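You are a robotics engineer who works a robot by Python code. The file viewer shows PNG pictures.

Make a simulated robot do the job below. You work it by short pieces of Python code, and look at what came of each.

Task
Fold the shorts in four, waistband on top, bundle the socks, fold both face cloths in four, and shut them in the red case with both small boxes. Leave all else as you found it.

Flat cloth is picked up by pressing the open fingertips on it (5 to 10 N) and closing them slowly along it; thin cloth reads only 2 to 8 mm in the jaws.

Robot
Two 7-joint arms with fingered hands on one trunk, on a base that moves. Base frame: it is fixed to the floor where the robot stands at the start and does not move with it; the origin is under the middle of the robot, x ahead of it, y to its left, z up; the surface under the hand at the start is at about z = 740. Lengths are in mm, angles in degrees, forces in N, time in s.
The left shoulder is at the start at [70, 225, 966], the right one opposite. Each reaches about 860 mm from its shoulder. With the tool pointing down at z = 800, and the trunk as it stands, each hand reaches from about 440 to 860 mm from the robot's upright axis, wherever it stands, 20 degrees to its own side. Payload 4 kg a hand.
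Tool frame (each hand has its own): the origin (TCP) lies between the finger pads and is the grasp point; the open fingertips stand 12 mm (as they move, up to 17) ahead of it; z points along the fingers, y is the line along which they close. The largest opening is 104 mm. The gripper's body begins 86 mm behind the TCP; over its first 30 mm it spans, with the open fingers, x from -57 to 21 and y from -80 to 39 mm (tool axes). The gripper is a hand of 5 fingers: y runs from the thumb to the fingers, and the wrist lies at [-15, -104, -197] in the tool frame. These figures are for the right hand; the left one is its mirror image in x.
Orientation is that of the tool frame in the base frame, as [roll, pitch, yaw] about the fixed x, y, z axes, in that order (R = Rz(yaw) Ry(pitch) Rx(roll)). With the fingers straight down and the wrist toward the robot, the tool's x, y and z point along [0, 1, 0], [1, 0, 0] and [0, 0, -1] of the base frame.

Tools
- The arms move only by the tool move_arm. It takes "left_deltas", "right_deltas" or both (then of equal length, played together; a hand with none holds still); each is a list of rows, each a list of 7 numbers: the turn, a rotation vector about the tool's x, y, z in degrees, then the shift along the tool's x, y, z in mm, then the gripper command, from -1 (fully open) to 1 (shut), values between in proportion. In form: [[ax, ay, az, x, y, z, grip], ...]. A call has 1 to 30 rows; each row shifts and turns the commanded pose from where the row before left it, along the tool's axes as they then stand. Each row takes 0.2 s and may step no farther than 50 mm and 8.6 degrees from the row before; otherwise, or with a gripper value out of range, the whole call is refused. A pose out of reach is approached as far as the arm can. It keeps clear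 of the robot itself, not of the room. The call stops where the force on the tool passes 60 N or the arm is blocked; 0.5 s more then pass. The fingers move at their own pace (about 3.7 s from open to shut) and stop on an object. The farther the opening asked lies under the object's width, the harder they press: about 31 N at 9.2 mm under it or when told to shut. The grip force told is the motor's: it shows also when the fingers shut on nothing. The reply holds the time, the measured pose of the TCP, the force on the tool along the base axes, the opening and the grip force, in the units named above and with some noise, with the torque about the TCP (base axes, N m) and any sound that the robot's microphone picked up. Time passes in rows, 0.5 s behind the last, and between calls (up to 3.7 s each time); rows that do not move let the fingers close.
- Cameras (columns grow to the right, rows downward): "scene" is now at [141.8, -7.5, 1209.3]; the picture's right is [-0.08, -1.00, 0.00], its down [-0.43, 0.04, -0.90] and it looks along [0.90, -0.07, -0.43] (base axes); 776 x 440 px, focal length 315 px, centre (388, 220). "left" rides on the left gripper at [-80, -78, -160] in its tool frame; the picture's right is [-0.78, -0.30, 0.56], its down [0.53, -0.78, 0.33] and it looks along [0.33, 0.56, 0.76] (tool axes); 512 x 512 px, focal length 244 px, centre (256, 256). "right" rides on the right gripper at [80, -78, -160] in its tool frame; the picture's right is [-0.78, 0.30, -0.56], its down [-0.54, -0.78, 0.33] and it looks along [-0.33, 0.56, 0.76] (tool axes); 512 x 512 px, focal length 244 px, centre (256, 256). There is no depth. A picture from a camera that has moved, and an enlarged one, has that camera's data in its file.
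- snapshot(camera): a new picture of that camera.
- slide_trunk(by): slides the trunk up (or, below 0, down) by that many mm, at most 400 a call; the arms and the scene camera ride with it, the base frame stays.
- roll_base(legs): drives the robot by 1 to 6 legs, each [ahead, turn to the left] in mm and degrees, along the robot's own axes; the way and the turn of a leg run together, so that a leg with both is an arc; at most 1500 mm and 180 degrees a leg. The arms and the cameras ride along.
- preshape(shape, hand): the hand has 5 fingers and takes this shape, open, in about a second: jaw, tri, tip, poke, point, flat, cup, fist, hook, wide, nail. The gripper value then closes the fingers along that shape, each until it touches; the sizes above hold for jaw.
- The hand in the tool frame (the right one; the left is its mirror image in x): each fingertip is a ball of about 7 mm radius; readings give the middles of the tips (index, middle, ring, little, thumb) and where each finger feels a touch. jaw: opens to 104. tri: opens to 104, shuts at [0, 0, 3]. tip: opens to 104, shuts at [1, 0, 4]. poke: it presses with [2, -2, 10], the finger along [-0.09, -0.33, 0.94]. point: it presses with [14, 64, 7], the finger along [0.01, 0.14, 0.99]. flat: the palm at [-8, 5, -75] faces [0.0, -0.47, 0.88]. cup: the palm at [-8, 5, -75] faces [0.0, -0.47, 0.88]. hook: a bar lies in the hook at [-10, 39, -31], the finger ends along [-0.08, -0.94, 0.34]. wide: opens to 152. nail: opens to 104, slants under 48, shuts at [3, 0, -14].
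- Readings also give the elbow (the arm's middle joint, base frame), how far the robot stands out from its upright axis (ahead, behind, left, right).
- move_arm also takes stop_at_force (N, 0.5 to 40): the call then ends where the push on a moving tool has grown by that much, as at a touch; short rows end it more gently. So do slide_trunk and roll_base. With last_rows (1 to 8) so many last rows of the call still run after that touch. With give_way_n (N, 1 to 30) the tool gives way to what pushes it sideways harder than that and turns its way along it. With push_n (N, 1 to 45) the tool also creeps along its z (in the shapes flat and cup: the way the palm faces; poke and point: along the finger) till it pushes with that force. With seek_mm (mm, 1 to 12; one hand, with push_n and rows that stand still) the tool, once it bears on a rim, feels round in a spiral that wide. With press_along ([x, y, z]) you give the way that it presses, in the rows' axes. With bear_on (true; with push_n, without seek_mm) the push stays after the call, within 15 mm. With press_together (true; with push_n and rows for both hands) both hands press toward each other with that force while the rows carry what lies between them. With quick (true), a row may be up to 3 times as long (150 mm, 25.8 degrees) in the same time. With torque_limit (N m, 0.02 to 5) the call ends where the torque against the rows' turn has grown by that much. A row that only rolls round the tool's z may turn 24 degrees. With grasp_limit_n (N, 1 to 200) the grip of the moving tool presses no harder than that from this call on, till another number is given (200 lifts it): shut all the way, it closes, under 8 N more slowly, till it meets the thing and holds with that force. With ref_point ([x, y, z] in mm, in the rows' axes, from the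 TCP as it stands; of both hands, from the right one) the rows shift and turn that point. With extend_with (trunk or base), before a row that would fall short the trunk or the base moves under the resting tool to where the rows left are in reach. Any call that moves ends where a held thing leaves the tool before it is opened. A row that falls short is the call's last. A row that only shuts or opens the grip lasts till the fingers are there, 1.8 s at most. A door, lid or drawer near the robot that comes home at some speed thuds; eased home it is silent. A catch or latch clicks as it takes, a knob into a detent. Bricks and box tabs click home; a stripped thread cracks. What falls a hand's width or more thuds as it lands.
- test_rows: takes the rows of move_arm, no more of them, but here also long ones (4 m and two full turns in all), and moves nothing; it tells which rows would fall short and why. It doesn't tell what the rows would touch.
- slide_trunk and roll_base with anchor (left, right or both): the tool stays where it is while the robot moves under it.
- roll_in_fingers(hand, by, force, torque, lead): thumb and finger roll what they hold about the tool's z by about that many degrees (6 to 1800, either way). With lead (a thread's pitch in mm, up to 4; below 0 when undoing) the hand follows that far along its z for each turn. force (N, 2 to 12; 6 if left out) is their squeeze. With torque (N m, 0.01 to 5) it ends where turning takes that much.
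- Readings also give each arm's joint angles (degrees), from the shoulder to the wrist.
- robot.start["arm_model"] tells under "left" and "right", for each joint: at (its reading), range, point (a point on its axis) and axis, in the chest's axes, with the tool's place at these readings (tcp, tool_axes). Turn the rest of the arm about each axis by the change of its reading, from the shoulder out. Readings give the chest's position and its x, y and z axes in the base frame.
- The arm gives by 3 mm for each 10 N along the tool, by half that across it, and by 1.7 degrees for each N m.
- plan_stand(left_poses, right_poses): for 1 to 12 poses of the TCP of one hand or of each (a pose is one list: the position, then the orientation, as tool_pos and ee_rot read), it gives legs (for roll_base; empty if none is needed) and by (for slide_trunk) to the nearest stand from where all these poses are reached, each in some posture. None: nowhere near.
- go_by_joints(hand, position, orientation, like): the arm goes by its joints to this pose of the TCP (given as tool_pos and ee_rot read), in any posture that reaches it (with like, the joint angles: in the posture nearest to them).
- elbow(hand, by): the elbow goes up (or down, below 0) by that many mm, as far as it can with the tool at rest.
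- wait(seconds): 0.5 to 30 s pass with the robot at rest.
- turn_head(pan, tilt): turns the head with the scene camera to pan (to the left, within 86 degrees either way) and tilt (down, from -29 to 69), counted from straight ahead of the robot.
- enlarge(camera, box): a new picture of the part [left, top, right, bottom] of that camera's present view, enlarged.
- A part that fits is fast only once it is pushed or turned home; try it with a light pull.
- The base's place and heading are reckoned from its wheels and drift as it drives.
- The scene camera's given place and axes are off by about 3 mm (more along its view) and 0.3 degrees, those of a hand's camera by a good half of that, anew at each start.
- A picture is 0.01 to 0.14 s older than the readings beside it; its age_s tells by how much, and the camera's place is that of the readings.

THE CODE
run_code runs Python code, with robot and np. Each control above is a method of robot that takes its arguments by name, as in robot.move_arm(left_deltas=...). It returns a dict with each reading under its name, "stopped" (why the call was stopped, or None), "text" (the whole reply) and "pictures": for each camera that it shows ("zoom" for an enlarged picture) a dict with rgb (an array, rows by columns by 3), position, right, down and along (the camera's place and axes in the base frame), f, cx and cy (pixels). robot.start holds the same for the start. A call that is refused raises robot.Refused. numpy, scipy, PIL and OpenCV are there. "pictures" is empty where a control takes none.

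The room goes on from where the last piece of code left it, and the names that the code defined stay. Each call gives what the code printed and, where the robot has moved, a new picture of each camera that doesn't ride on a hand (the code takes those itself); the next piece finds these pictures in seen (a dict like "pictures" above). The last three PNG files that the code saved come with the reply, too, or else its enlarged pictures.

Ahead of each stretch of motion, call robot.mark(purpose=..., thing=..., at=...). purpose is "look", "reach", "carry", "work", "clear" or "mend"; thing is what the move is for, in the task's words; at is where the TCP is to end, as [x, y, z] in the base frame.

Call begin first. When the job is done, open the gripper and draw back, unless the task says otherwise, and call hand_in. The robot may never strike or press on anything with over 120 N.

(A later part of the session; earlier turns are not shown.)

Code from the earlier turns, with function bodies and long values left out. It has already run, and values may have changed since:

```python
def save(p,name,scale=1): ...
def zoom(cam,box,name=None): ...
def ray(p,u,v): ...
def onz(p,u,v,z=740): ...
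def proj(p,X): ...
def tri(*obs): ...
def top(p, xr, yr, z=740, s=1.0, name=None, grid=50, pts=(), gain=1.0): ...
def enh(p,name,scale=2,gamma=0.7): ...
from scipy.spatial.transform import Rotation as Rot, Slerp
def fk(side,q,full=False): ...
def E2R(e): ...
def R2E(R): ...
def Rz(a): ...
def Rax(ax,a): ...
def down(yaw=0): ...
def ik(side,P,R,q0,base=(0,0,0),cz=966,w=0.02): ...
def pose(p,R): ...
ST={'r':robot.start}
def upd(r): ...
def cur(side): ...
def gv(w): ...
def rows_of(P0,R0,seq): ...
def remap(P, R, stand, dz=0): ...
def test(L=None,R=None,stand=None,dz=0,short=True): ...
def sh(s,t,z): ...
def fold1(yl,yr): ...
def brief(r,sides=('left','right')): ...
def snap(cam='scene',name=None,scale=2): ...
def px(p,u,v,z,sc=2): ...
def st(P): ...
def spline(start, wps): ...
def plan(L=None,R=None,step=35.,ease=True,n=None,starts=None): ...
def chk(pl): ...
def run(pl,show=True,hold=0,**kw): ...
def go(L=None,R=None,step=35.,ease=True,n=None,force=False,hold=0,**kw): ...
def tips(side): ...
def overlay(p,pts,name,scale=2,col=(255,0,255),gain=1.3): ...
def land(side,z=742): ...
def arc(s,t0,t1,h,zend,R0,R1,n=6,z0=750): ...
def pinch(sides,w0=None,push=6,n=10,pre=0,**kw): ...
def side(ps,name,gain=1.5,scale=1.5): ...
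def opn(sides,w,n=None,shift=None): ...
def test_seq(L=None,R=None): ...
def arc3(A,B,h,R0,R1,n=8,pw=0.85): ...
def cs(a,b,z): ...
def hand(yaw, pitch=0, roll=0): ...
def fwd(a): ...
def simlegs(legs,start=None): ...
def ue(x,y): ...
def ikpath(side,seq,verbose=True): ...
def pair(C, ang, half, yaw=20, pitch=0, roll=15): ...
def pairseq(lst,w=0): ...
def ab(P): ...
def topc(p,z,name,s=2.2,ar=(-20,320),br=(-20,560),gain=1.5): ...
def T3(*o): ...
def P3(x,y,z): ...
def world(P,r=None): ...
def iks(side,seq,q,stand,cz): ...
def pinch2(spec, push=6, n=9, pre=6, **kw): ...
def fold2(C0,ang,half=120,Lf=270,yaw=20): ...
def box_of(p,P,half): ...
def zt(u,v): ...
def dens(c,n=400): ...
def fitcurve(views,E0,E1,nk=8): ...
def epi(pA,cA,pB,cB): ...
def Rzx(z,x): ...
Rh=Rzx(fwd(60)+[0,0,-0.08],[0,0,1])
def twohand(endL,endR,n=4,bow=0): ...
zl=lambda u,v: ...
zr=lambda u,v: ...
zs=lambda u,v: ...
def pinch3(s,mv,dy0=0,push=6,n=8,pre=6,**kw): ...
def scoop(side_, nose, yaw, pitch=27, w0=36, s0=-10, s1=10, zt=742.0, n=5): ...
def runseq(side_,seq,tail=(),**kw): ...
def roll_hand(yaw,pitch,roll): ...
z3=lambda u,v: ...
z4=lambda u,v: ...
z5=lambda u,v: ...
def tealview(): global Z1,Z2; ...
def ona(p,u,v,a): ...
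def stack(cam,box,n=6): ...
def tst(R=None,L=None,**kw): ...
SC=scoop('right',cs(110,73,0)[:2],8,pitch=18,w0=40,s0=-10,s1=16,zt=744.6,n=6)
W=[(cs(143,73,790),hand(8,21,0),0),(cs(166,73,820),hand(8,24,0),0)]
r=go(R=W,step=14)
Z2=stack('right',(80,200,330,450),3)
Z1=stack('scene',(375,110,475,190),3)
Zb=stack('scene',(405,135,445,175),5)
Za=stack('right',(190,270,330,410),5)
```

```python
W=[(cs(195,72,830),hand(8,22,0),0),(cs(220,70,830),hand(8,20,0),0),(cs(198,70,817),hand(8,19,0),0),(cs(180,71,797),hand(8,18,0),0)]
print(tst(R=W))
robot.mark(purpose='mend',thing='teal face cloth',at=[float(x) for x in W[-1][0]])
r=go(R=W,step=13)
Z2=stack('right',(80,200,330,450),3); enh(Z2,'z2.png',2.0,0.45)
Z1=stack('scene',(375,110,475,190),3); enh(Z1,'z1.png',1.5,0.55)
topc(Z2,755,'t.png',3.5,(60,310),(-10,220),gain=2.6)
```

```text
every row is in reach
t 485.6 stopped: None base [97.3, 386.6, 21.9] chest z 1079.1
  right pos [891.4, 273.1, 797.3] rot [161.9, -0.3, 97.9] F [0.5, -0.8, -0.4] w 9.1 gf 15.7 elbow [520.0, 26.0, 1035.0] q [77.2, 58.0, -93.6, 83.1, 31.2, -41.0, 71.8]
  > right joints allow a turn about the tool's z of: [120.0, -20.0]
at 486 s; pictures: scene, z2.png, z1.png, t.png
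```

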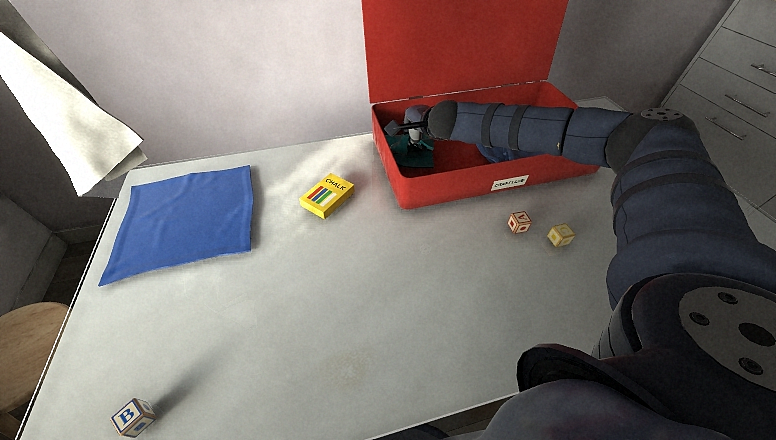

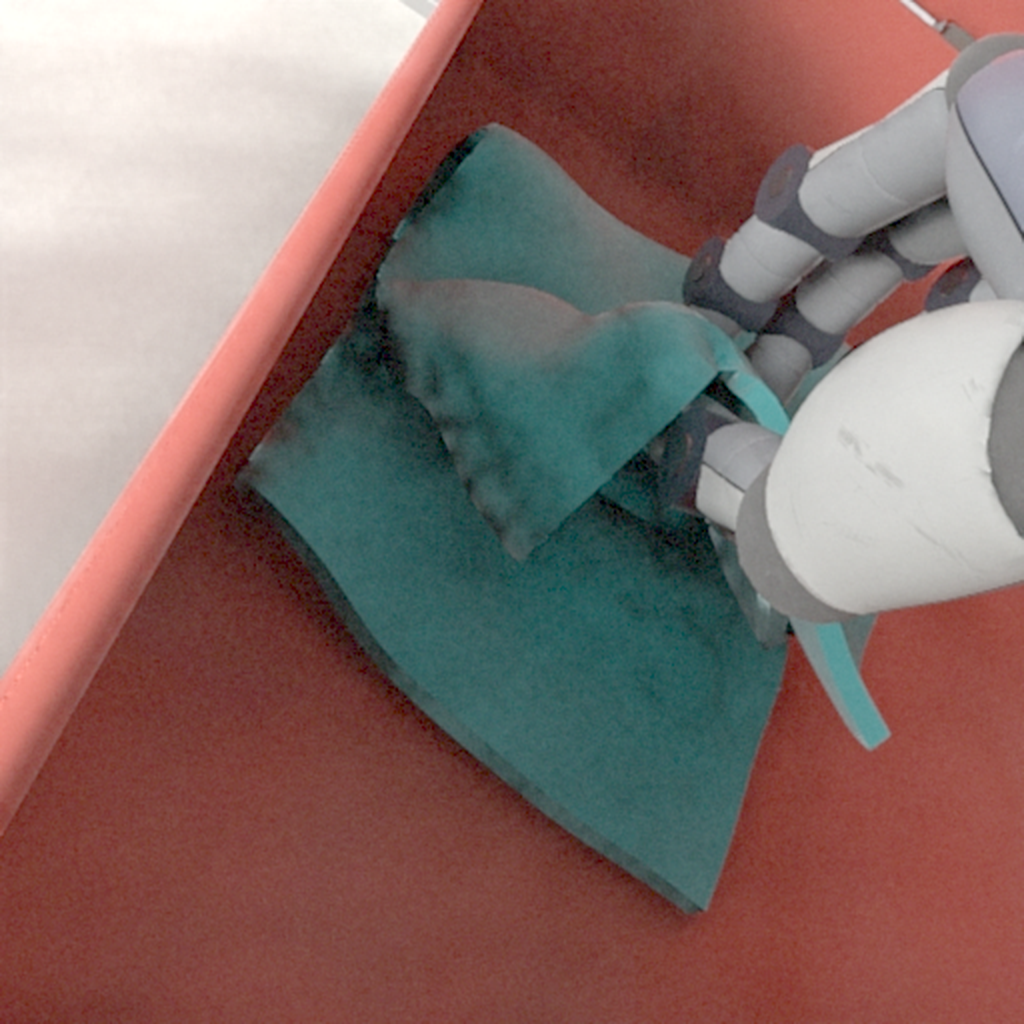

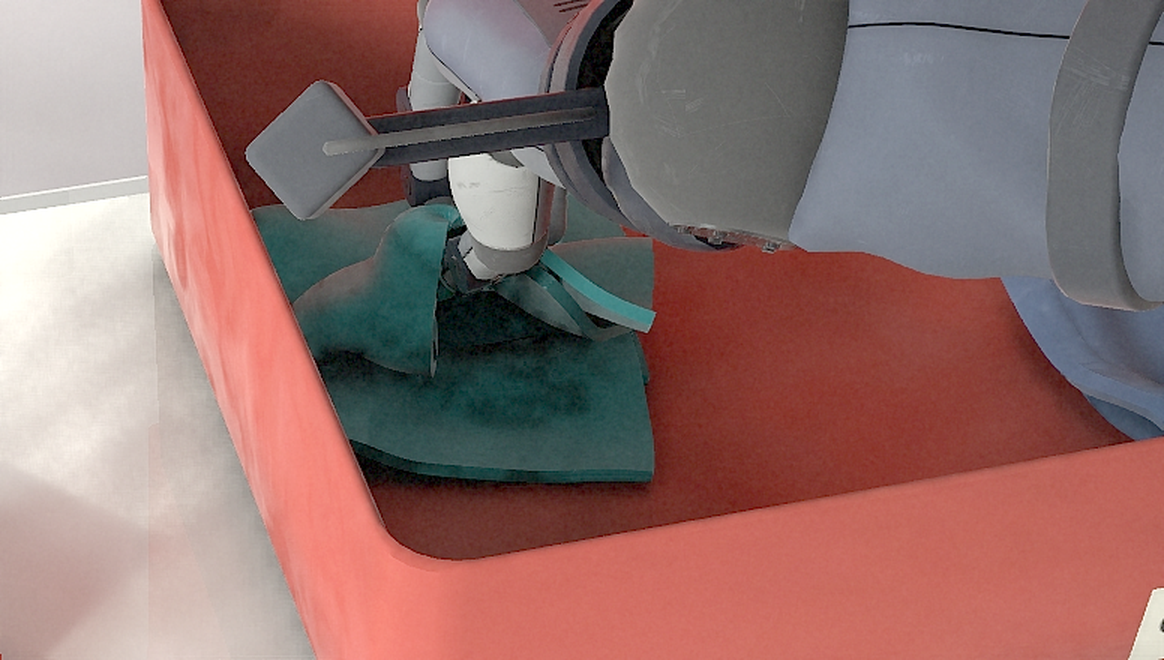

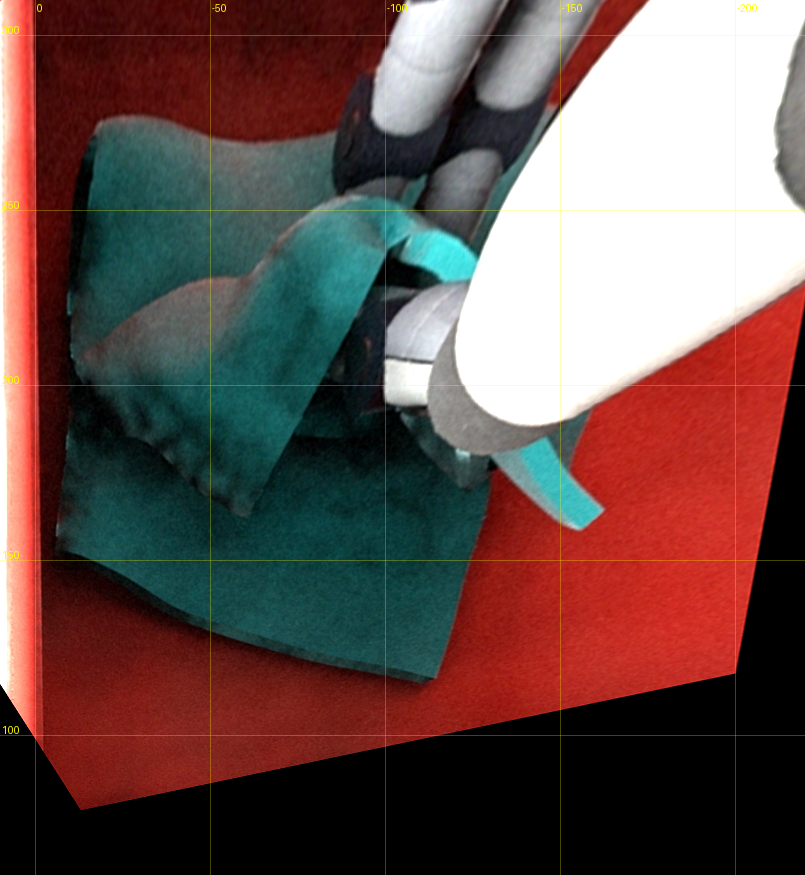

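```python
Rr_=hand(0,20,-16)
W=[(cs(170,70,802),Rr_,0)]
print(tst(R=W))
robot.mark(purpose='mend',thing='teal face cloth',at=[float(x) for x in W[-1][0]])
r=go(R=W,n=5)
Z2=stack('right',(80,200,330,450),3); enh(Z2,'z2.png',2.0,0.45)
Z1=stack('scene',(375,110,475,190),3); enh(Z1,'z1.png',1.5,0.55)
```

```text
every row is in reach
t 487.1 stopped: None base [97.3, 386.6, 21.9] chest z 1079.2
  right pos [881.2, 272.3, 801.7] rot [159.2, -14.7, 95.4] F [1.7, -0.2, -0.8] w 9.1 gf 16.3 elbow [500.0, 1.0, 1025.0] q [70.7, 63.0, -87.5, 86.6, 26.0, -33.4, 86.3]
  > right joints allow a turn about the tool's z of: [140.0, -110.0]
at 487 s; pictures: scene, z2.png, z1.png
```

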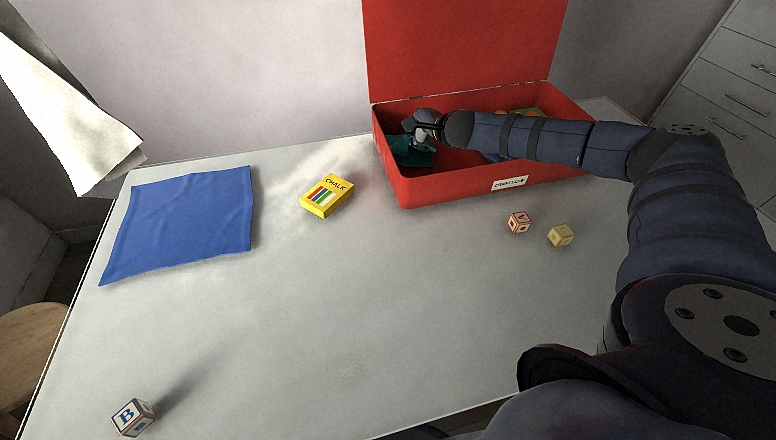

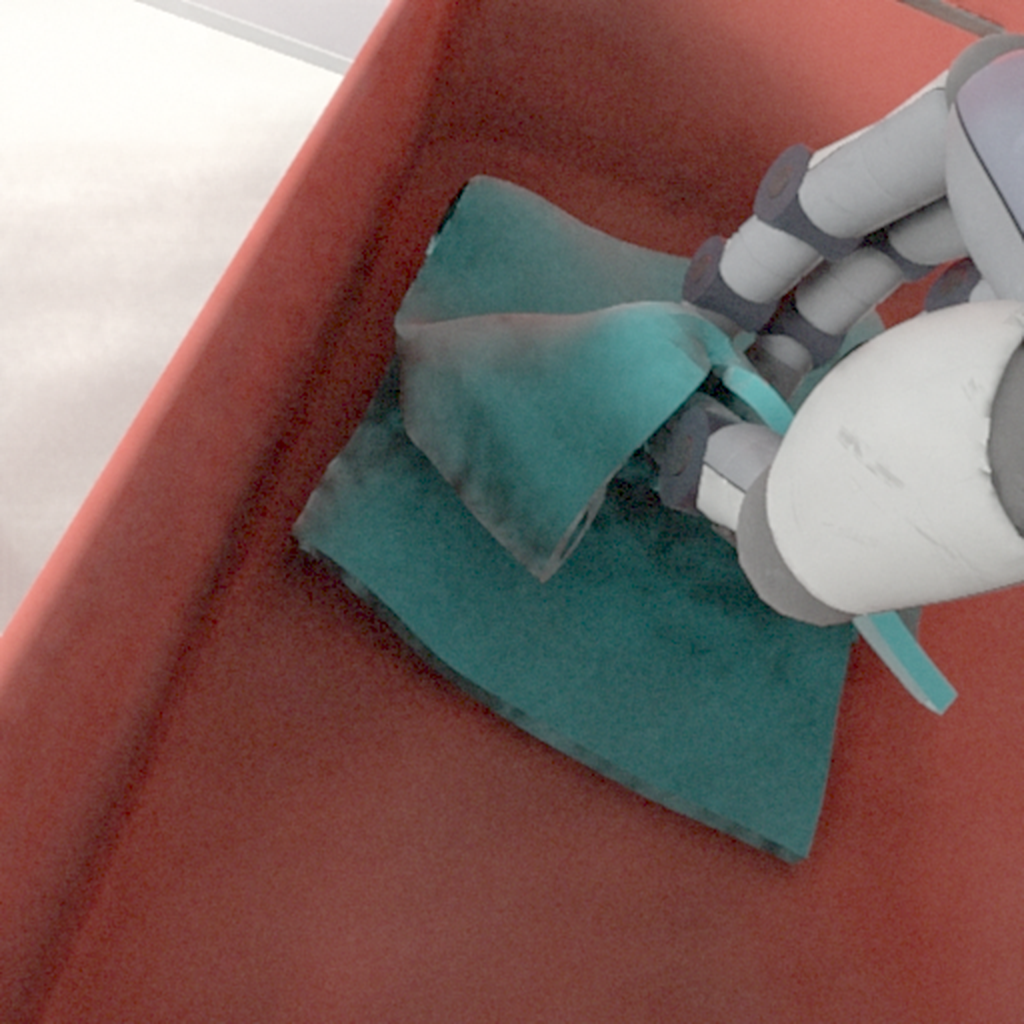

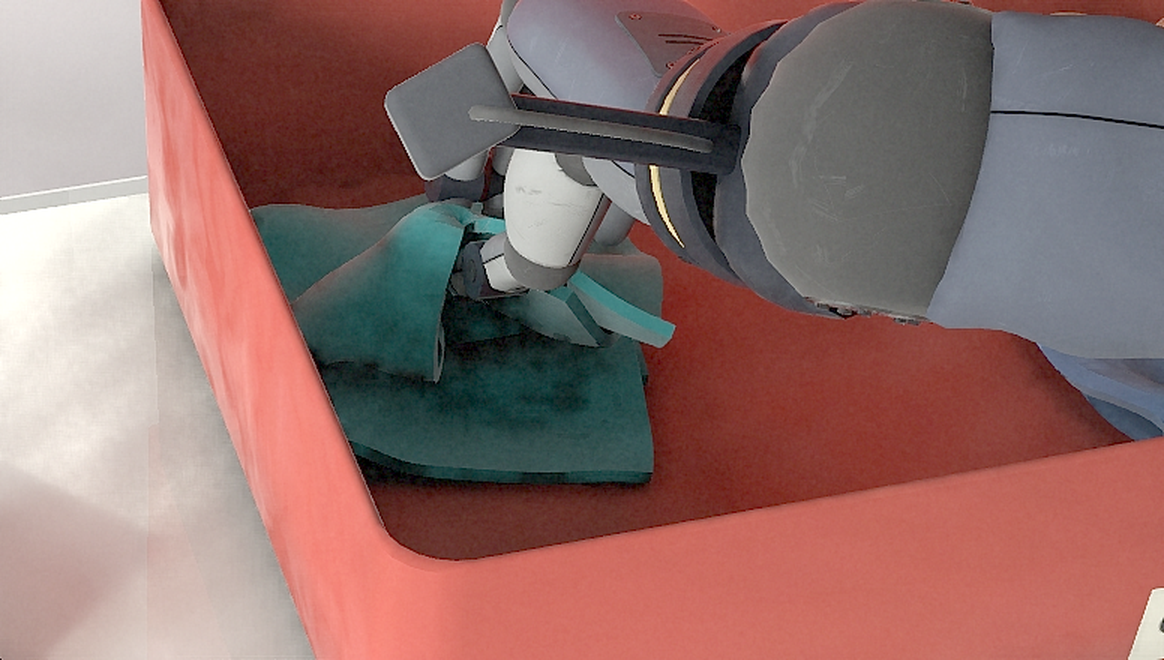

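```python
Pc,Rc=cur('right')
print([ab(t) for t in tips('right')])
def bythumb(T,R,w): return (np.array(T,float)-R@np.array([0,-(w/2+7.5),2.7]),R,w)
T0=tips('right')[4]; t0=ab(T0)
seq=[bythumb(T0,Rc,14),bythumb(T0,Rc,19),bythumb(cs(t0[0]-1,t0[1]-1,t0[2]-2),Rc,25),bythumb(cs(156,66,790),Rc,30),bythumb(cs(152,60,784),Rc,30),bythumb(cs(147,52,779),Rc,30),bythumb(cs(141,43,776),Rc,30),bythumb(cs(134,34,776),Rc,30),bythumb(cs(126,27,777),Rc,30),bythumb(cs(117,25,781),Rc,30),bythumb(cs(109,27,792),Rc,30),bythumb(cs(105,35,812),hand(2,18,-13),30),bythumb(cs(108,50,835),hand(4,16,-9),30)]
for s in seq: print(ab(s[0]),ab(s[0]+s[1]@np.array([24,0,-40])),ab(s[0]+s[1]@np.array([0,-80,-116])),ab(s[0]+s[1]@np.array([6,22,3])))
print(tst(R=seq))
```

```text
[array([183.,  64., 804.]), array([182.,  81., 799.]), array([175.,  98., 796.]), array([172., 113., 805.]), array([166.,  67., 800.])]
[178.  70. 807.] [165.  55. 849.] [ 61.  84. 885.] [200.  66. 814.]
[181.  70. 808.] [167.  56. 850.] [ 64.  85. 885.] [202.  67. 814.]
[183.  69. 807.] [169.  55. 850.] [ 66.  84. 885.] [204.  66. 814.]
[176.  70. 800.] [162.  55. 842.] [ 59.  84. 878.] [198.  66. 807.]
[172.  64. 794.] [158.  49. 836.] [ 55.  78. 872.] [194.  60. 801.]
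[167.  56. 789.] [153.  41. 831.] [ 50.  70. 867.] [189.  52. 796.]
[161.  47. 786.] [147.  32. 828.] [ 44.  61. 864.] [183.  43. 793.]
[154.  38. 786.] [140.  23. 828.] [ 37.  52. 864.] [176.  34. 793.]
[146.  31. 787.] [132.  16. 829.] [ 29.  45. 865.] [168.  27. 794.]
[137.  29. 791.] [123.  14. 833.] [ 20.  43. 869.] [159.  25. 798.]
[129.  31. 802.] [115.  16. 844.] [ 12.  45. 880.] [151.  27. 809.]
[125.  38. 821.] [113.  22. 864.] [ 12.  52. 904.] [147.  34. 827.]
[129.  52. 844.] [118.  34. 885.] [ 19.  62. 932.] [151.  47. 848.]
every row is in reach
at 487 s; pictures: scene
```

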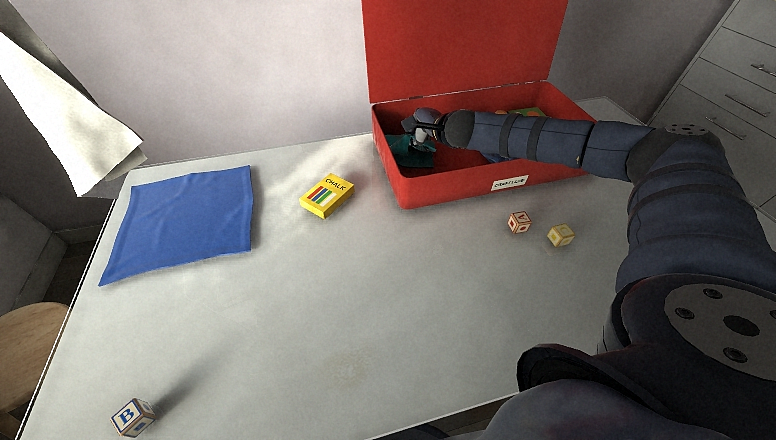

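```python
seq=[(Pc,Rc,14),bythumb(cs(157,68,795),Rc,19),bythumb(cs(155,64,790),Rc,25),bythumb(cs(152,58,784),Rc,30),bythumb(cs(147,51,779),Rc,30),bythumb(cs(141,43,776),Rc,30),bythumb(cs(134,34,776),Rc,30),bythumb(cs(126,28,777),Rc,30),bythumb(cs(117,27,781),Rc,30),bythumb(cs(110,29,792),Rc,30),bythumb(cs(106,37,812),hand(2,18,-13),30),bythumb(cs(108,50,840),hand(4,16,-9),30),bythumb(cs(112,62,862),hand(6,14,-5),30)]
robot.mark(purpose='mend',thing='teal face cloth',at=[float(x) for x in seq[-1][0]])
r=runseq('right',seq)
Z2=stack('right',(80,200,330,450),3); enh(Z2,'z2.png',2.0,0.45)
Z1=stack('scene',(375,110,475,190),3); enh(Z1,'z1.png',1.5,0.55)
topc(Z2,762,'t.png',3.5,(60,310),(-10,220),gain=2.6)
```

```text
t 490.5 stopped: None base [97.3, 386.6, 21.9] chest z 1080.9
  right pos [843.4, 274.1, 870.5] rot [166.2, -5.0, 97.1] F [0.8, 0.1, -1.5] w 31.2 gf 0.0 elbow [497.0, -8.0, 1060.0] q [81.7, 65.7, -87.1, 96.4, 44.6, -51.3, 64.6]
  > right joints allow a turn about the tool's z of: [150.0, -30.0]
at 490 s; pictures: scene, z2.png, z1.png, t.png
```

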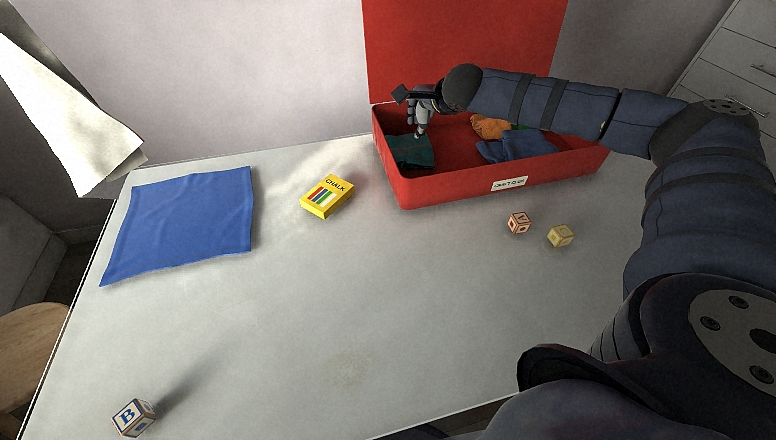

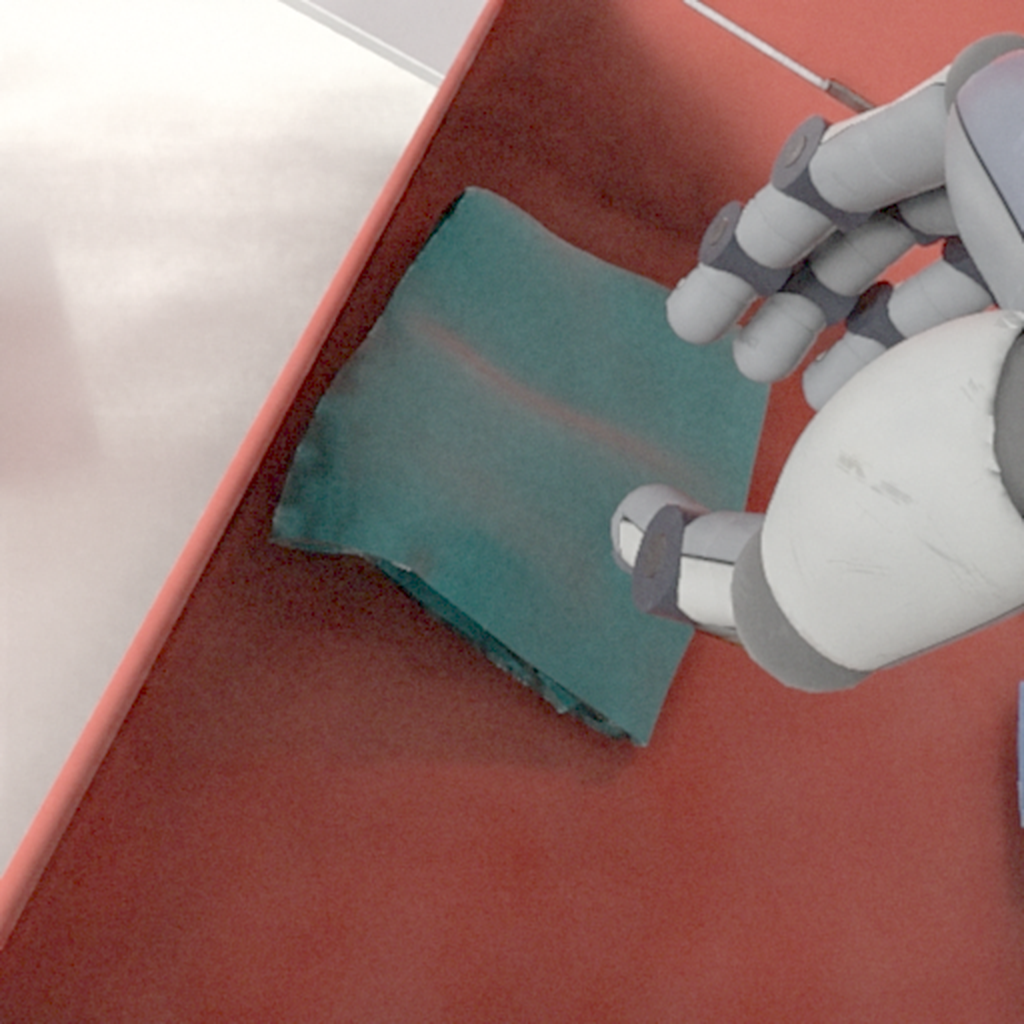

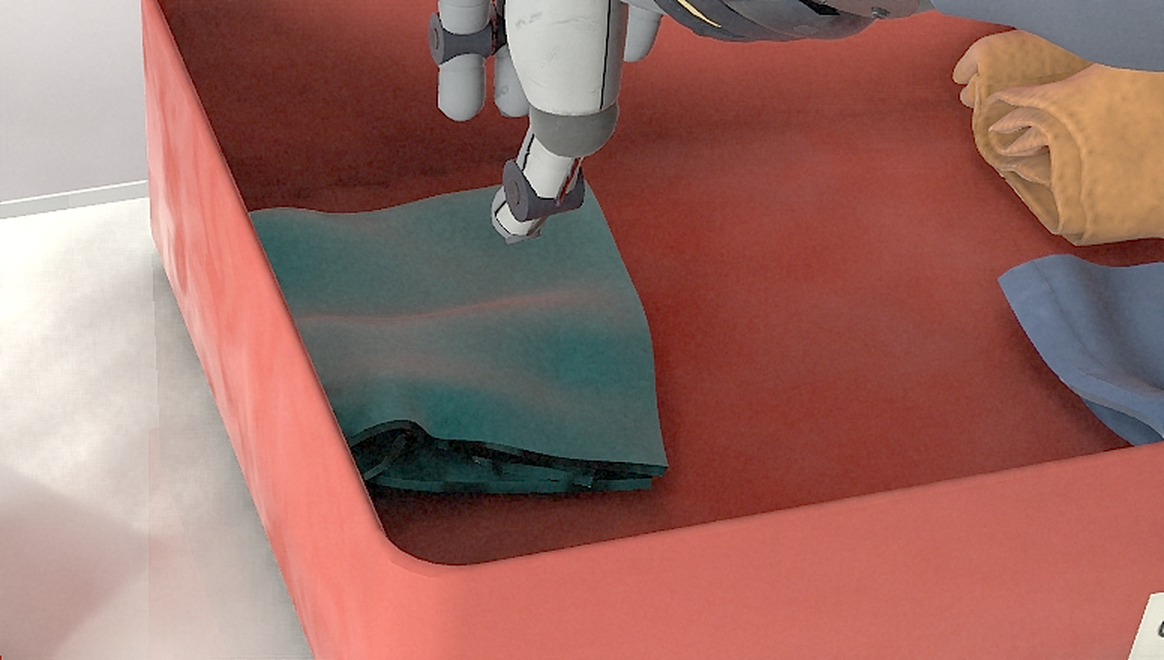

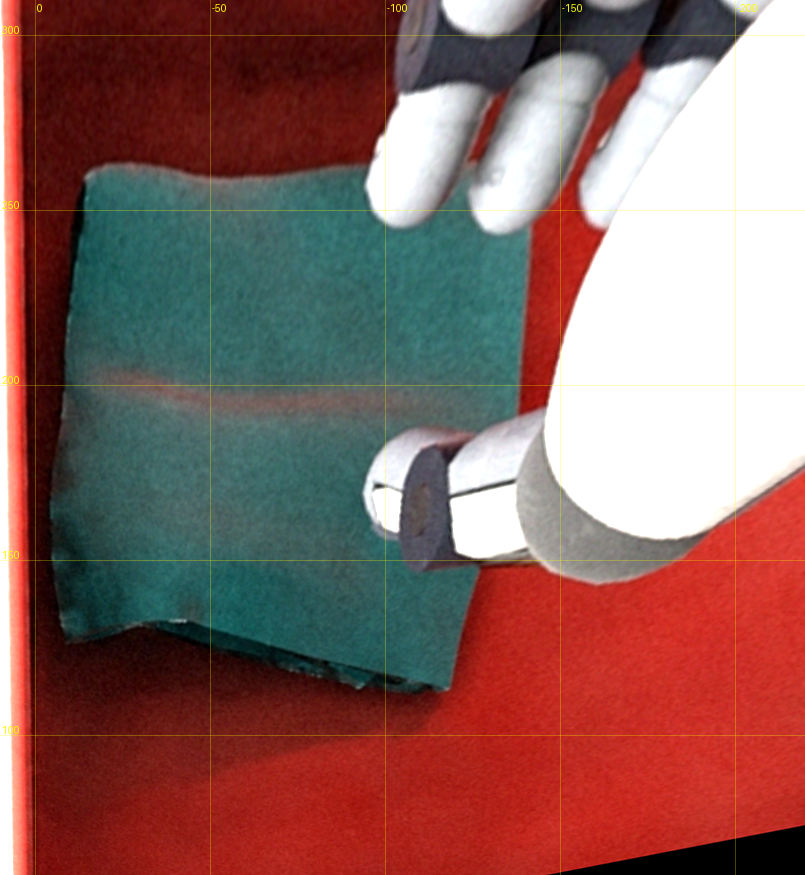

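```python
S=snap('scene',None); Lp=snap('left','l.png',2)
Zs=zoom('scene',(0,20,240,210),None); enh(Zs,'z1.png',1.6,1.2)
print(cur('left'), ST['r']['left_joint angles'], ST['r']['left_width'])
print([px(S,u,v,744).round() for u,v in((502,502),(500,332),(265,375),(200,572))])
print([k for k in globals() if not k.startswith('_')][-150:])
```

```text
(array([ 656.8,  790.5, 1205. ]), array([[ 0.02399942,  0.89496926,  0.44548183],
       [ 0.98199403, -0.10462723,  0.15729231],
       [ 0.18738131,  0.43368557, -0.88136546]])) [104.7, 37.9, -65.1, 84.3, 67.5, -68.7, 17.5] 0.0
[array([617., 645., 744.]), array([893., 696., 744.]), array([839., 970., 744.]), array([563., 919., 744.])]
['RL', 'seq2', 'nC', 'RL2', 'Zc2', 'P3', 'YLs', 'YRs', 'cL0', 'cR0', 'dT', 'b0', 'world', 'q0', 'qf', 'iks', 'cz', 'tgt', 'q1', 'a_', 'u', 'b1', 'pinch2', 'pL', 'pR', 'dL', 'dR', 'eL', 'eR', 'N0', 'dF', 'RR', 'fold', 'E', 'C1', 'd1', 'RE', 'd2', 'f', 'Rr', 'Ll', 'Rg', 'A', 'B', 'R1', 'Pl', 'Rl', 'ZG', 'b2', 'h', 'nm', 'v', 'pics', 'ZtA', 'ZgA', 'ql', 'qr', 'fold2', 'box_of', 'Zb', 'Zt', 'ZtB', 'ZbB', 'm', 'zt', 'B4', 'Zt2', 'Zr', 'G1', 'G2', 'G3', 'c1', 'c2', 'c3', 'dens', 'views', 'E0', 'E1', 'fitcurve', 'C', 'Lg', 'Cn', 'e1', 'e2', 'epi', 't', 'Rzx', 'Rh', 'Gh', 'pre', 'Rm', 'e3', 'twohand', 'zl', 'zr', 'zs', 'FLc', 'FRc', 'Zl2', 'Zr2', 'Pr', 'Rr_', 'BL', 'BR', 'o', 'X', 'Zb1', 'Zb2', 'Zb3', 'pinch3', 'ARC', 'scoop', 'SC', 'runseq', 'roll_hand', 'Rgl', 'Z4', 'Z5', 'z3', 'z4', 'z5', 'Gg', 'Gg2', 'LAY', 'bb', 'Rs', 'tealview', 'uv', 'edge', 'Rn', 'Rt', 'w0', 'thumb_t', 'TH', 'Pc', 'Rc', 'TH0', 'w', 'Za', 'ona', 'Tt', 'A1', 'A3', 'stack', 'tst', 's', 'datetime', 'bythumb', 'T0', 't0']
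at 490 s; pictures: l.png, z1.png
```

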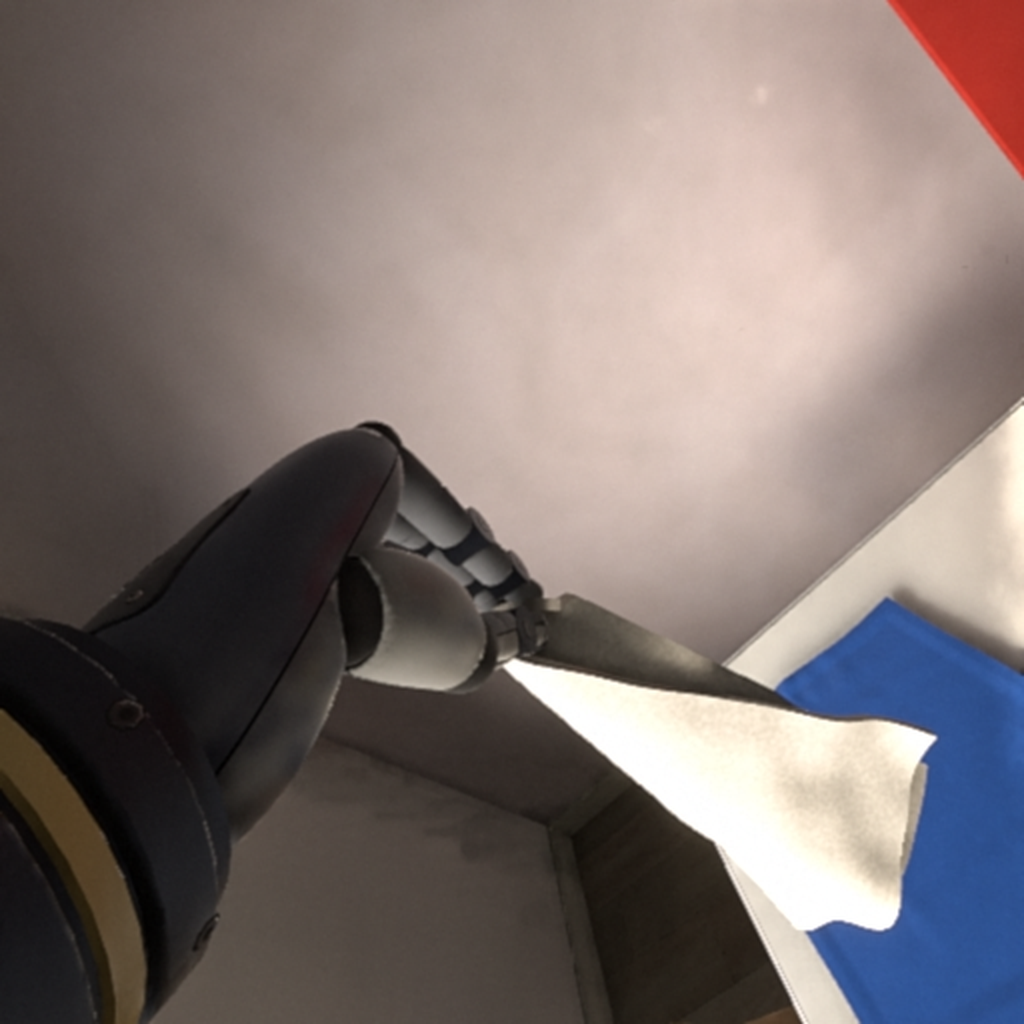

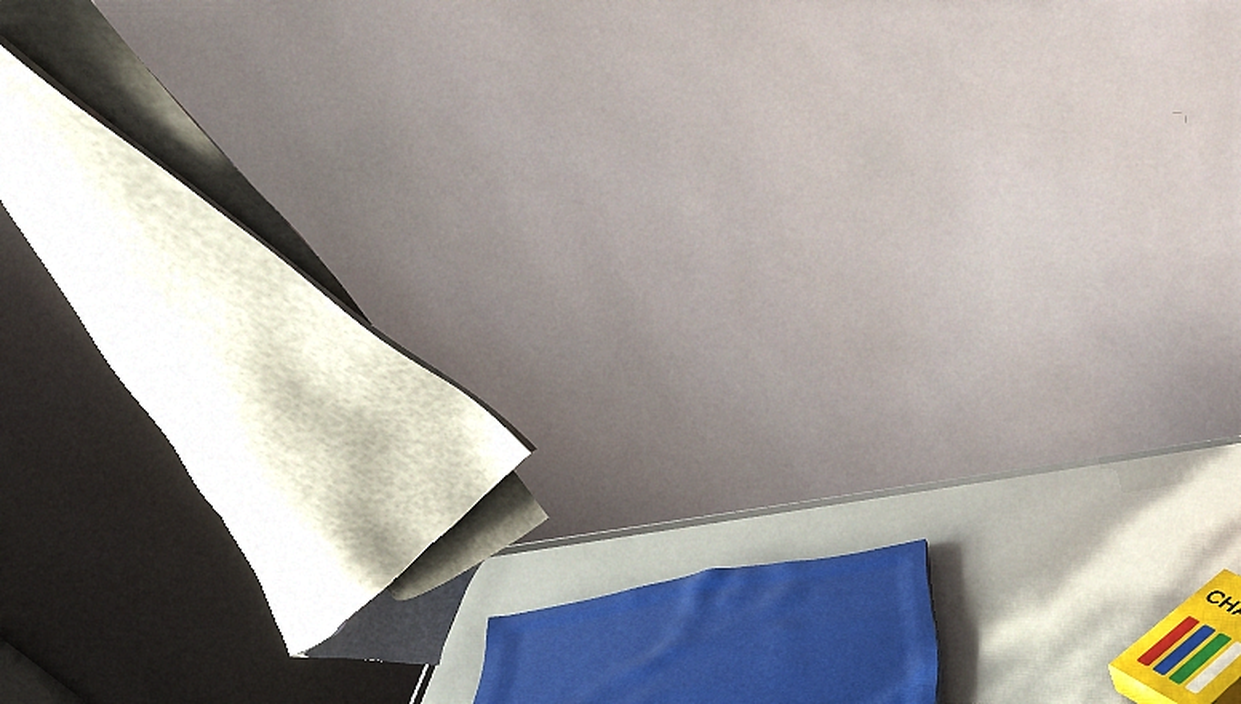

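```python
PL,RLh=cur('left')
for nm,a,b in(('near',(533,450),(936,737)),('far',(548,518),(926,767)),('low',(438,664),(893,926))):
    X,e=tri((Zs,a[0]/1.6,a[1]/1.6),(Lp,b[0]/2,b[1]/2)); print(nm,X,e,(X-PL).round())
for k in ('Rh','Gh','pre','Rm','Lg','Cn','e1','e2','e3','G1','G2','G3','Rg','Rgl','Gg','Gg2'):
    print(k,np.round(np.array(globals()[k],dtype=float),2).tolist() if not isinstance(globals()[k],(dict,list,tuple)) else str(globals()[k])[:300])
```

```text
near [ 646.2  724.7 1001.1] [1.6, 1.6] [ -11.  -66. -204.]
far [652.6 742.4 962.9] [1.1, 1.1] [  -4.  -48. -242.]
low [617.1 810.9 911.7] [7.0, 7.0] [ -40.   20. -293.]
Rh [[0.04, 0.87, 0.5], [0.07, -0.5, 0.86], [1.0, 0.0, -0.08]]
Gh [752.0, 489.0, 1002.0]
pre [725.57, 450.15, 1002.59]
Rm [[0.01, 0.94, 0.34], [0.5, -0.3, 0.81], [0.86, 0.16, -0.48]]
Lg 245.39
Cn (array([741.4, 471. , 983.5]), [2.4, 1.8, 2.0])
e1 [[342.35, 278.24], [341.76, 247.06], [339.41, 211.76], [335.29, 182.35]]
e2 [[110.0, 206.67], [173.33, 238.0], [246.67, 245.33], [313.33, 243.33], [360.0, 253.33], [413.33, 283.33], [453.33, 313.33], [485.33, 342.0]]
e3 [[250.0, 311.33], [234.67, 295.33], [221.33, 283.33], [194.67, 263.33], [161.33, 248.0], [128.0, 228.0]]
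G1 {'position': array([ 219.4,  384.9, 1404.7]), 'right': array([-1.880e-02, -9.998e-01, -1.000e-04]), 'down': array([-0.808 ,  0.0152, -0.5889]), 'along': array([ 0.5888, -0.011 , -0.8082]), 'f': 2310.2, 'cx': 6.7, 'cy': 645.3, 'age_s': 0.048, 'rgb': array([[[181, 172, 167],
        [160, 152, 150],
 
G2 {'position': array([ 682.2,  492.9, 1301.3]), 'right': array([-0.6206, -0.5003, -0.6038]), 'down': array([-0.2195,  0.8501, -0.4788]), 'along': array([ 0.7528, -0.1645, -0.6374]), 'f': 1137.1, 'cx': -460.8, 'cy': 260.7, 'age_s': 0.046, 'rgb': array([[[120,  31,  23],
        [118,  29,  21],
       
G3 {'position': array([ 449.1,  196.7, 1121.7]), 'right': array([ 0.448 , -0.6778,  0.583 ]), 'down': array([-0.553 , -0.7225, -0.4151]), 'along': array([ 0.7025, -0.1364, -0.6985]), 'f': 1191.2, 'cx': 321.8, 'cy': 492.5, 'age_s': 0.042, 'rgb': array([[[212, 192, 185],
        [207, 193, 186],
        
Rg [[-0.24, 0.94, 0.25], [0.97, 0.23, 0.06], [0.0, 0.26, -0.97]]
Rgl [[0.87, 0.41, 0.28], [0.39, -0.91, 0.13], [0.31, 0.0, -0.95]]
Gg [823.41, 224.05, 767.4]
Gg2 [822.2, 227.27, 769.0]
at 490 s; pictures: none, as the robot has not moved
```

```python
Zl=stack('left',(215,260,315,360),4); enh(Zl,'z2.png',2.0,0.5)
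print(ST['r']['left_fingertips'])
overlay(Zl,list(tips('left')),'z3.png',2,gain=2.0)
```

```text
[[-1.8, 3.1, 4.0], [10.6, 1.3, 6.1], [27.9, -0.3, 0.1], [42.7, 2.6, -11.6], [1.8, -10.2, 4.4]]
at 490 s; pictures: z2.png, z3.png
```

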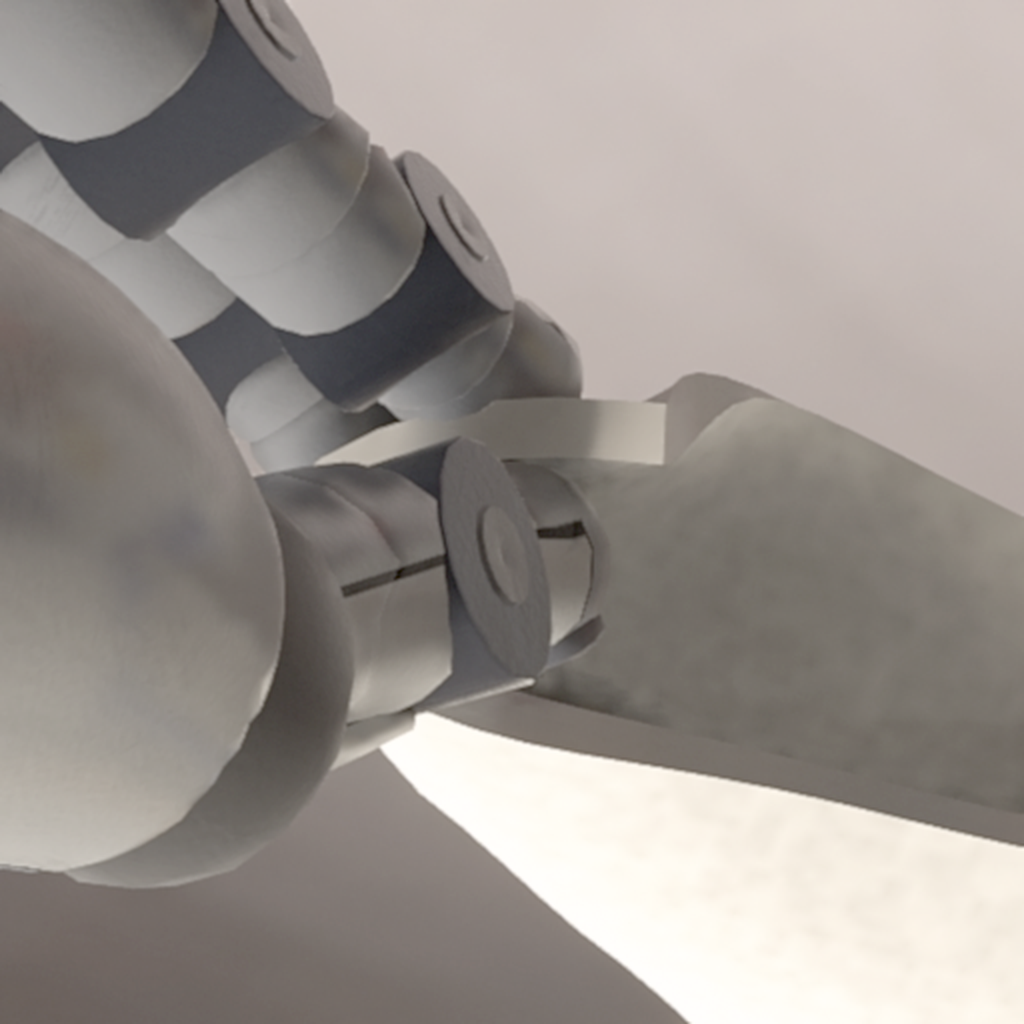

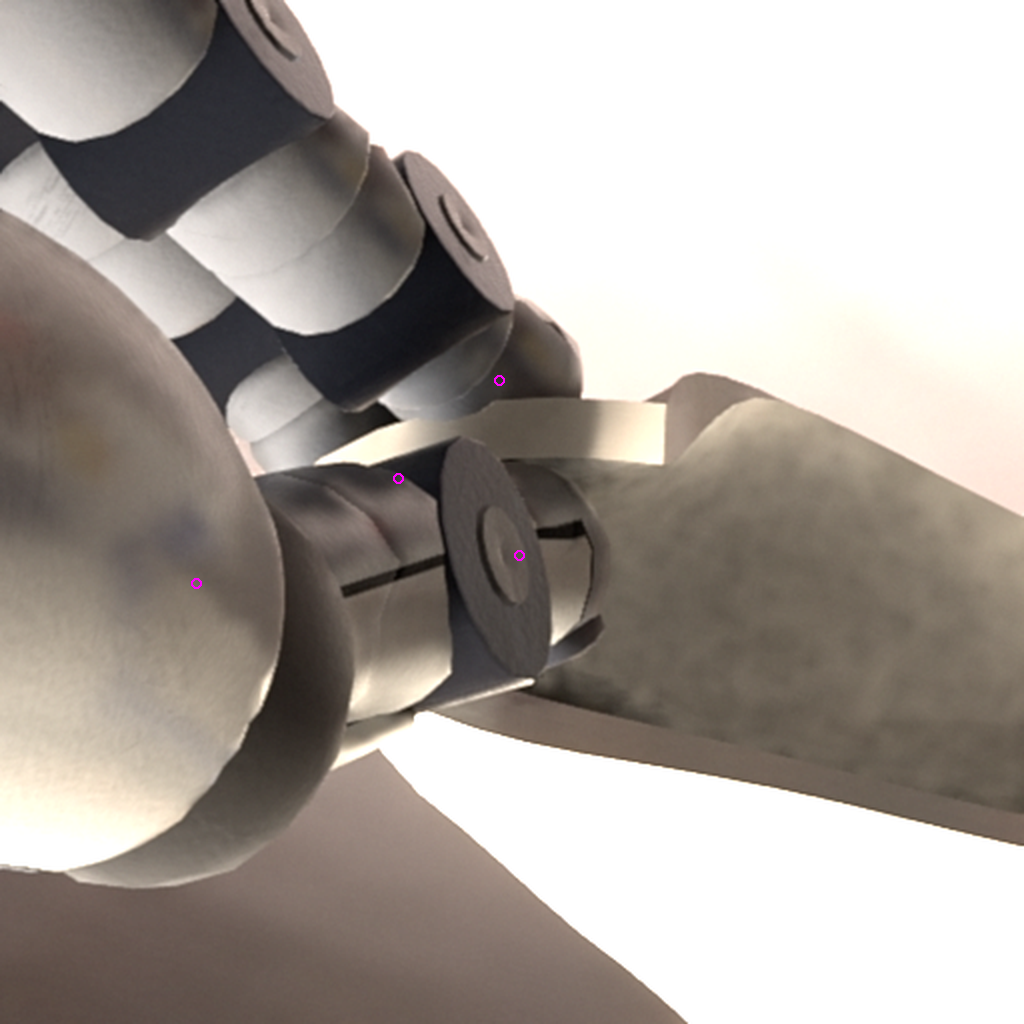

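```python
RLp=hand(-15,15,42)
Lw=[(np.array([705,525,1228.]),RLp,0)]
Rw=[(np.array([655,365,1000.]),Rh,42)]
st=[97.3,386.6,0]
q=np.array(ST['r']['left_joint angles']); iks('left',Lw,q,st,1204)
q=np.array(ST['r']['right_joint angles']); iks('right',[(np.array([747,2,993.]),hand(-16,14,-5)),(np.array([710,190,996.]),Slerp([0,1],Rot.from_matrix([hand(-16,14,-5),Rh]))(.5).as_matrix())]+Rw,q,st,1204)
print(RLp.round(2), RLp@np.array([1,0,1])/2**.5)
```

```text
q [ 82.  51. -54.  93.  98. -55.  33.] err 0.0 0.0 elbow [ 389.  856. 1183.] wrist [ 610.  698. 1333.]
  q [ 82.  66. -87.  97.  44. -51.  65.] err 0.0 0.0 elbow [ 321. -130. 1182.] wrist [ 595.   12. 1157.]
  q [ 59.  62. -71. 114.  22. -42. 113.] err 0.0 0.0 elbow [ 320. -120. 1121.] wrist [ 532.  106. 1103.]
  q [ 20.  31. -46. 117. -25. -36. 145.] err 0.0 0.0 elbow [279.   6. 935.] wrist [ 466.  246. 1001.]
[[ 0.36  0.93  0.01]
 [ 0.67 -0.25 -0.7 ]
 [-0.65  0.26 -0.72]] [ 0.26320293 -0.01634284 -0.96460206]
at 490 s; pictures: none, as the robot has not moved
```

```python
robot.mark(purpose='reach',thing='grey face cloth',at=[655.,365.,1000.])
r=upd(robot.slide_trunk(by=123)); brief(r,())
r=upd(robot.roll_base(legs=[[0,-21.9]])); brief(r)
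r=upd(robot.turn_head(pan=8,tilt=50))
Pl,Rl=cur('left'); Pr,Rr0=cur('right')
mid=lambda A,B:Slerp([0,1],Rot.from_matrix([A,B]))(.5).as_matrix()
Lw2=[((Pl+Lw[0][0])/2,mid(Rl,RLp),0)]+Lw
Rw2=[(np.array([705,190,1000.]),mid(Rr0,Rh),42)]+Rw
r=go(L=Lw2,R=Rw2,step=32)
S=snap('scene','s.png',2); Rp=snap('right',None); Lp=snap('left',None); side([Lp,Rp],'h.png',1.0,1.5)
```

```text
t 492.6 stopped: None base [97.3, 386.5, 21.9] chest z 1203.7
t 494.7 stopped: None base [96.2, 390.0, -0.4] chest z 1203.7
  left pos [768.1, 544.3, 1328.0] rot [153.8, -10.8, 66.1] F [1.4, -0.3, -1.1] w 0.0 gf 16.3 elbow [429.0, 799.0, 1281.0] q [104.7, 37.9, -65.1, 84.3, 67.6, -68.8, 17.6]
  right pos [743.9, -4.1, 992.6] rot [166.1, -4.9, 74.5] F [-0.1, -0.9, -1.0] w 31.2 gf 0.0 elbow [316.0, -131.0, 1185.0] q [83.0, 65.6, -88.9, 96.3, 44.6, -50.9, 65.3]
t 499.8 stopped: None base [96.2, 390.0, -0.4] chest z 1204.1
  left pos [705.0, 525.8, 1228.4] rot [160.1, 40.1, 62.0] F [1.1, -0.8, -3.5] w 0.0 gf 16.4 elbow [391.0, 854.0, 1177.0] q [79.9, 50.2, -51.7, 93.2, 96.5, -56.4, 33.7]
  right pos [654.0, 365.2, 1000.7] rot [-178.7, -85.5, 58.9] F [3.0, -2.1, -0.5] w 42.1 gf 0.2 elbow [287.0, -3.0, 945.0] q [22.9, 32.5, -50.0, 116.3, -26.3, -37.5, 149.9]
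  > left joints allow a turn about the tool's z of: [110.0, -140.0]
  > right joints allow a turn about the tool's z of: [130.0, -30.0]
at 501 s; pictures: scene, s.png, h.png
```

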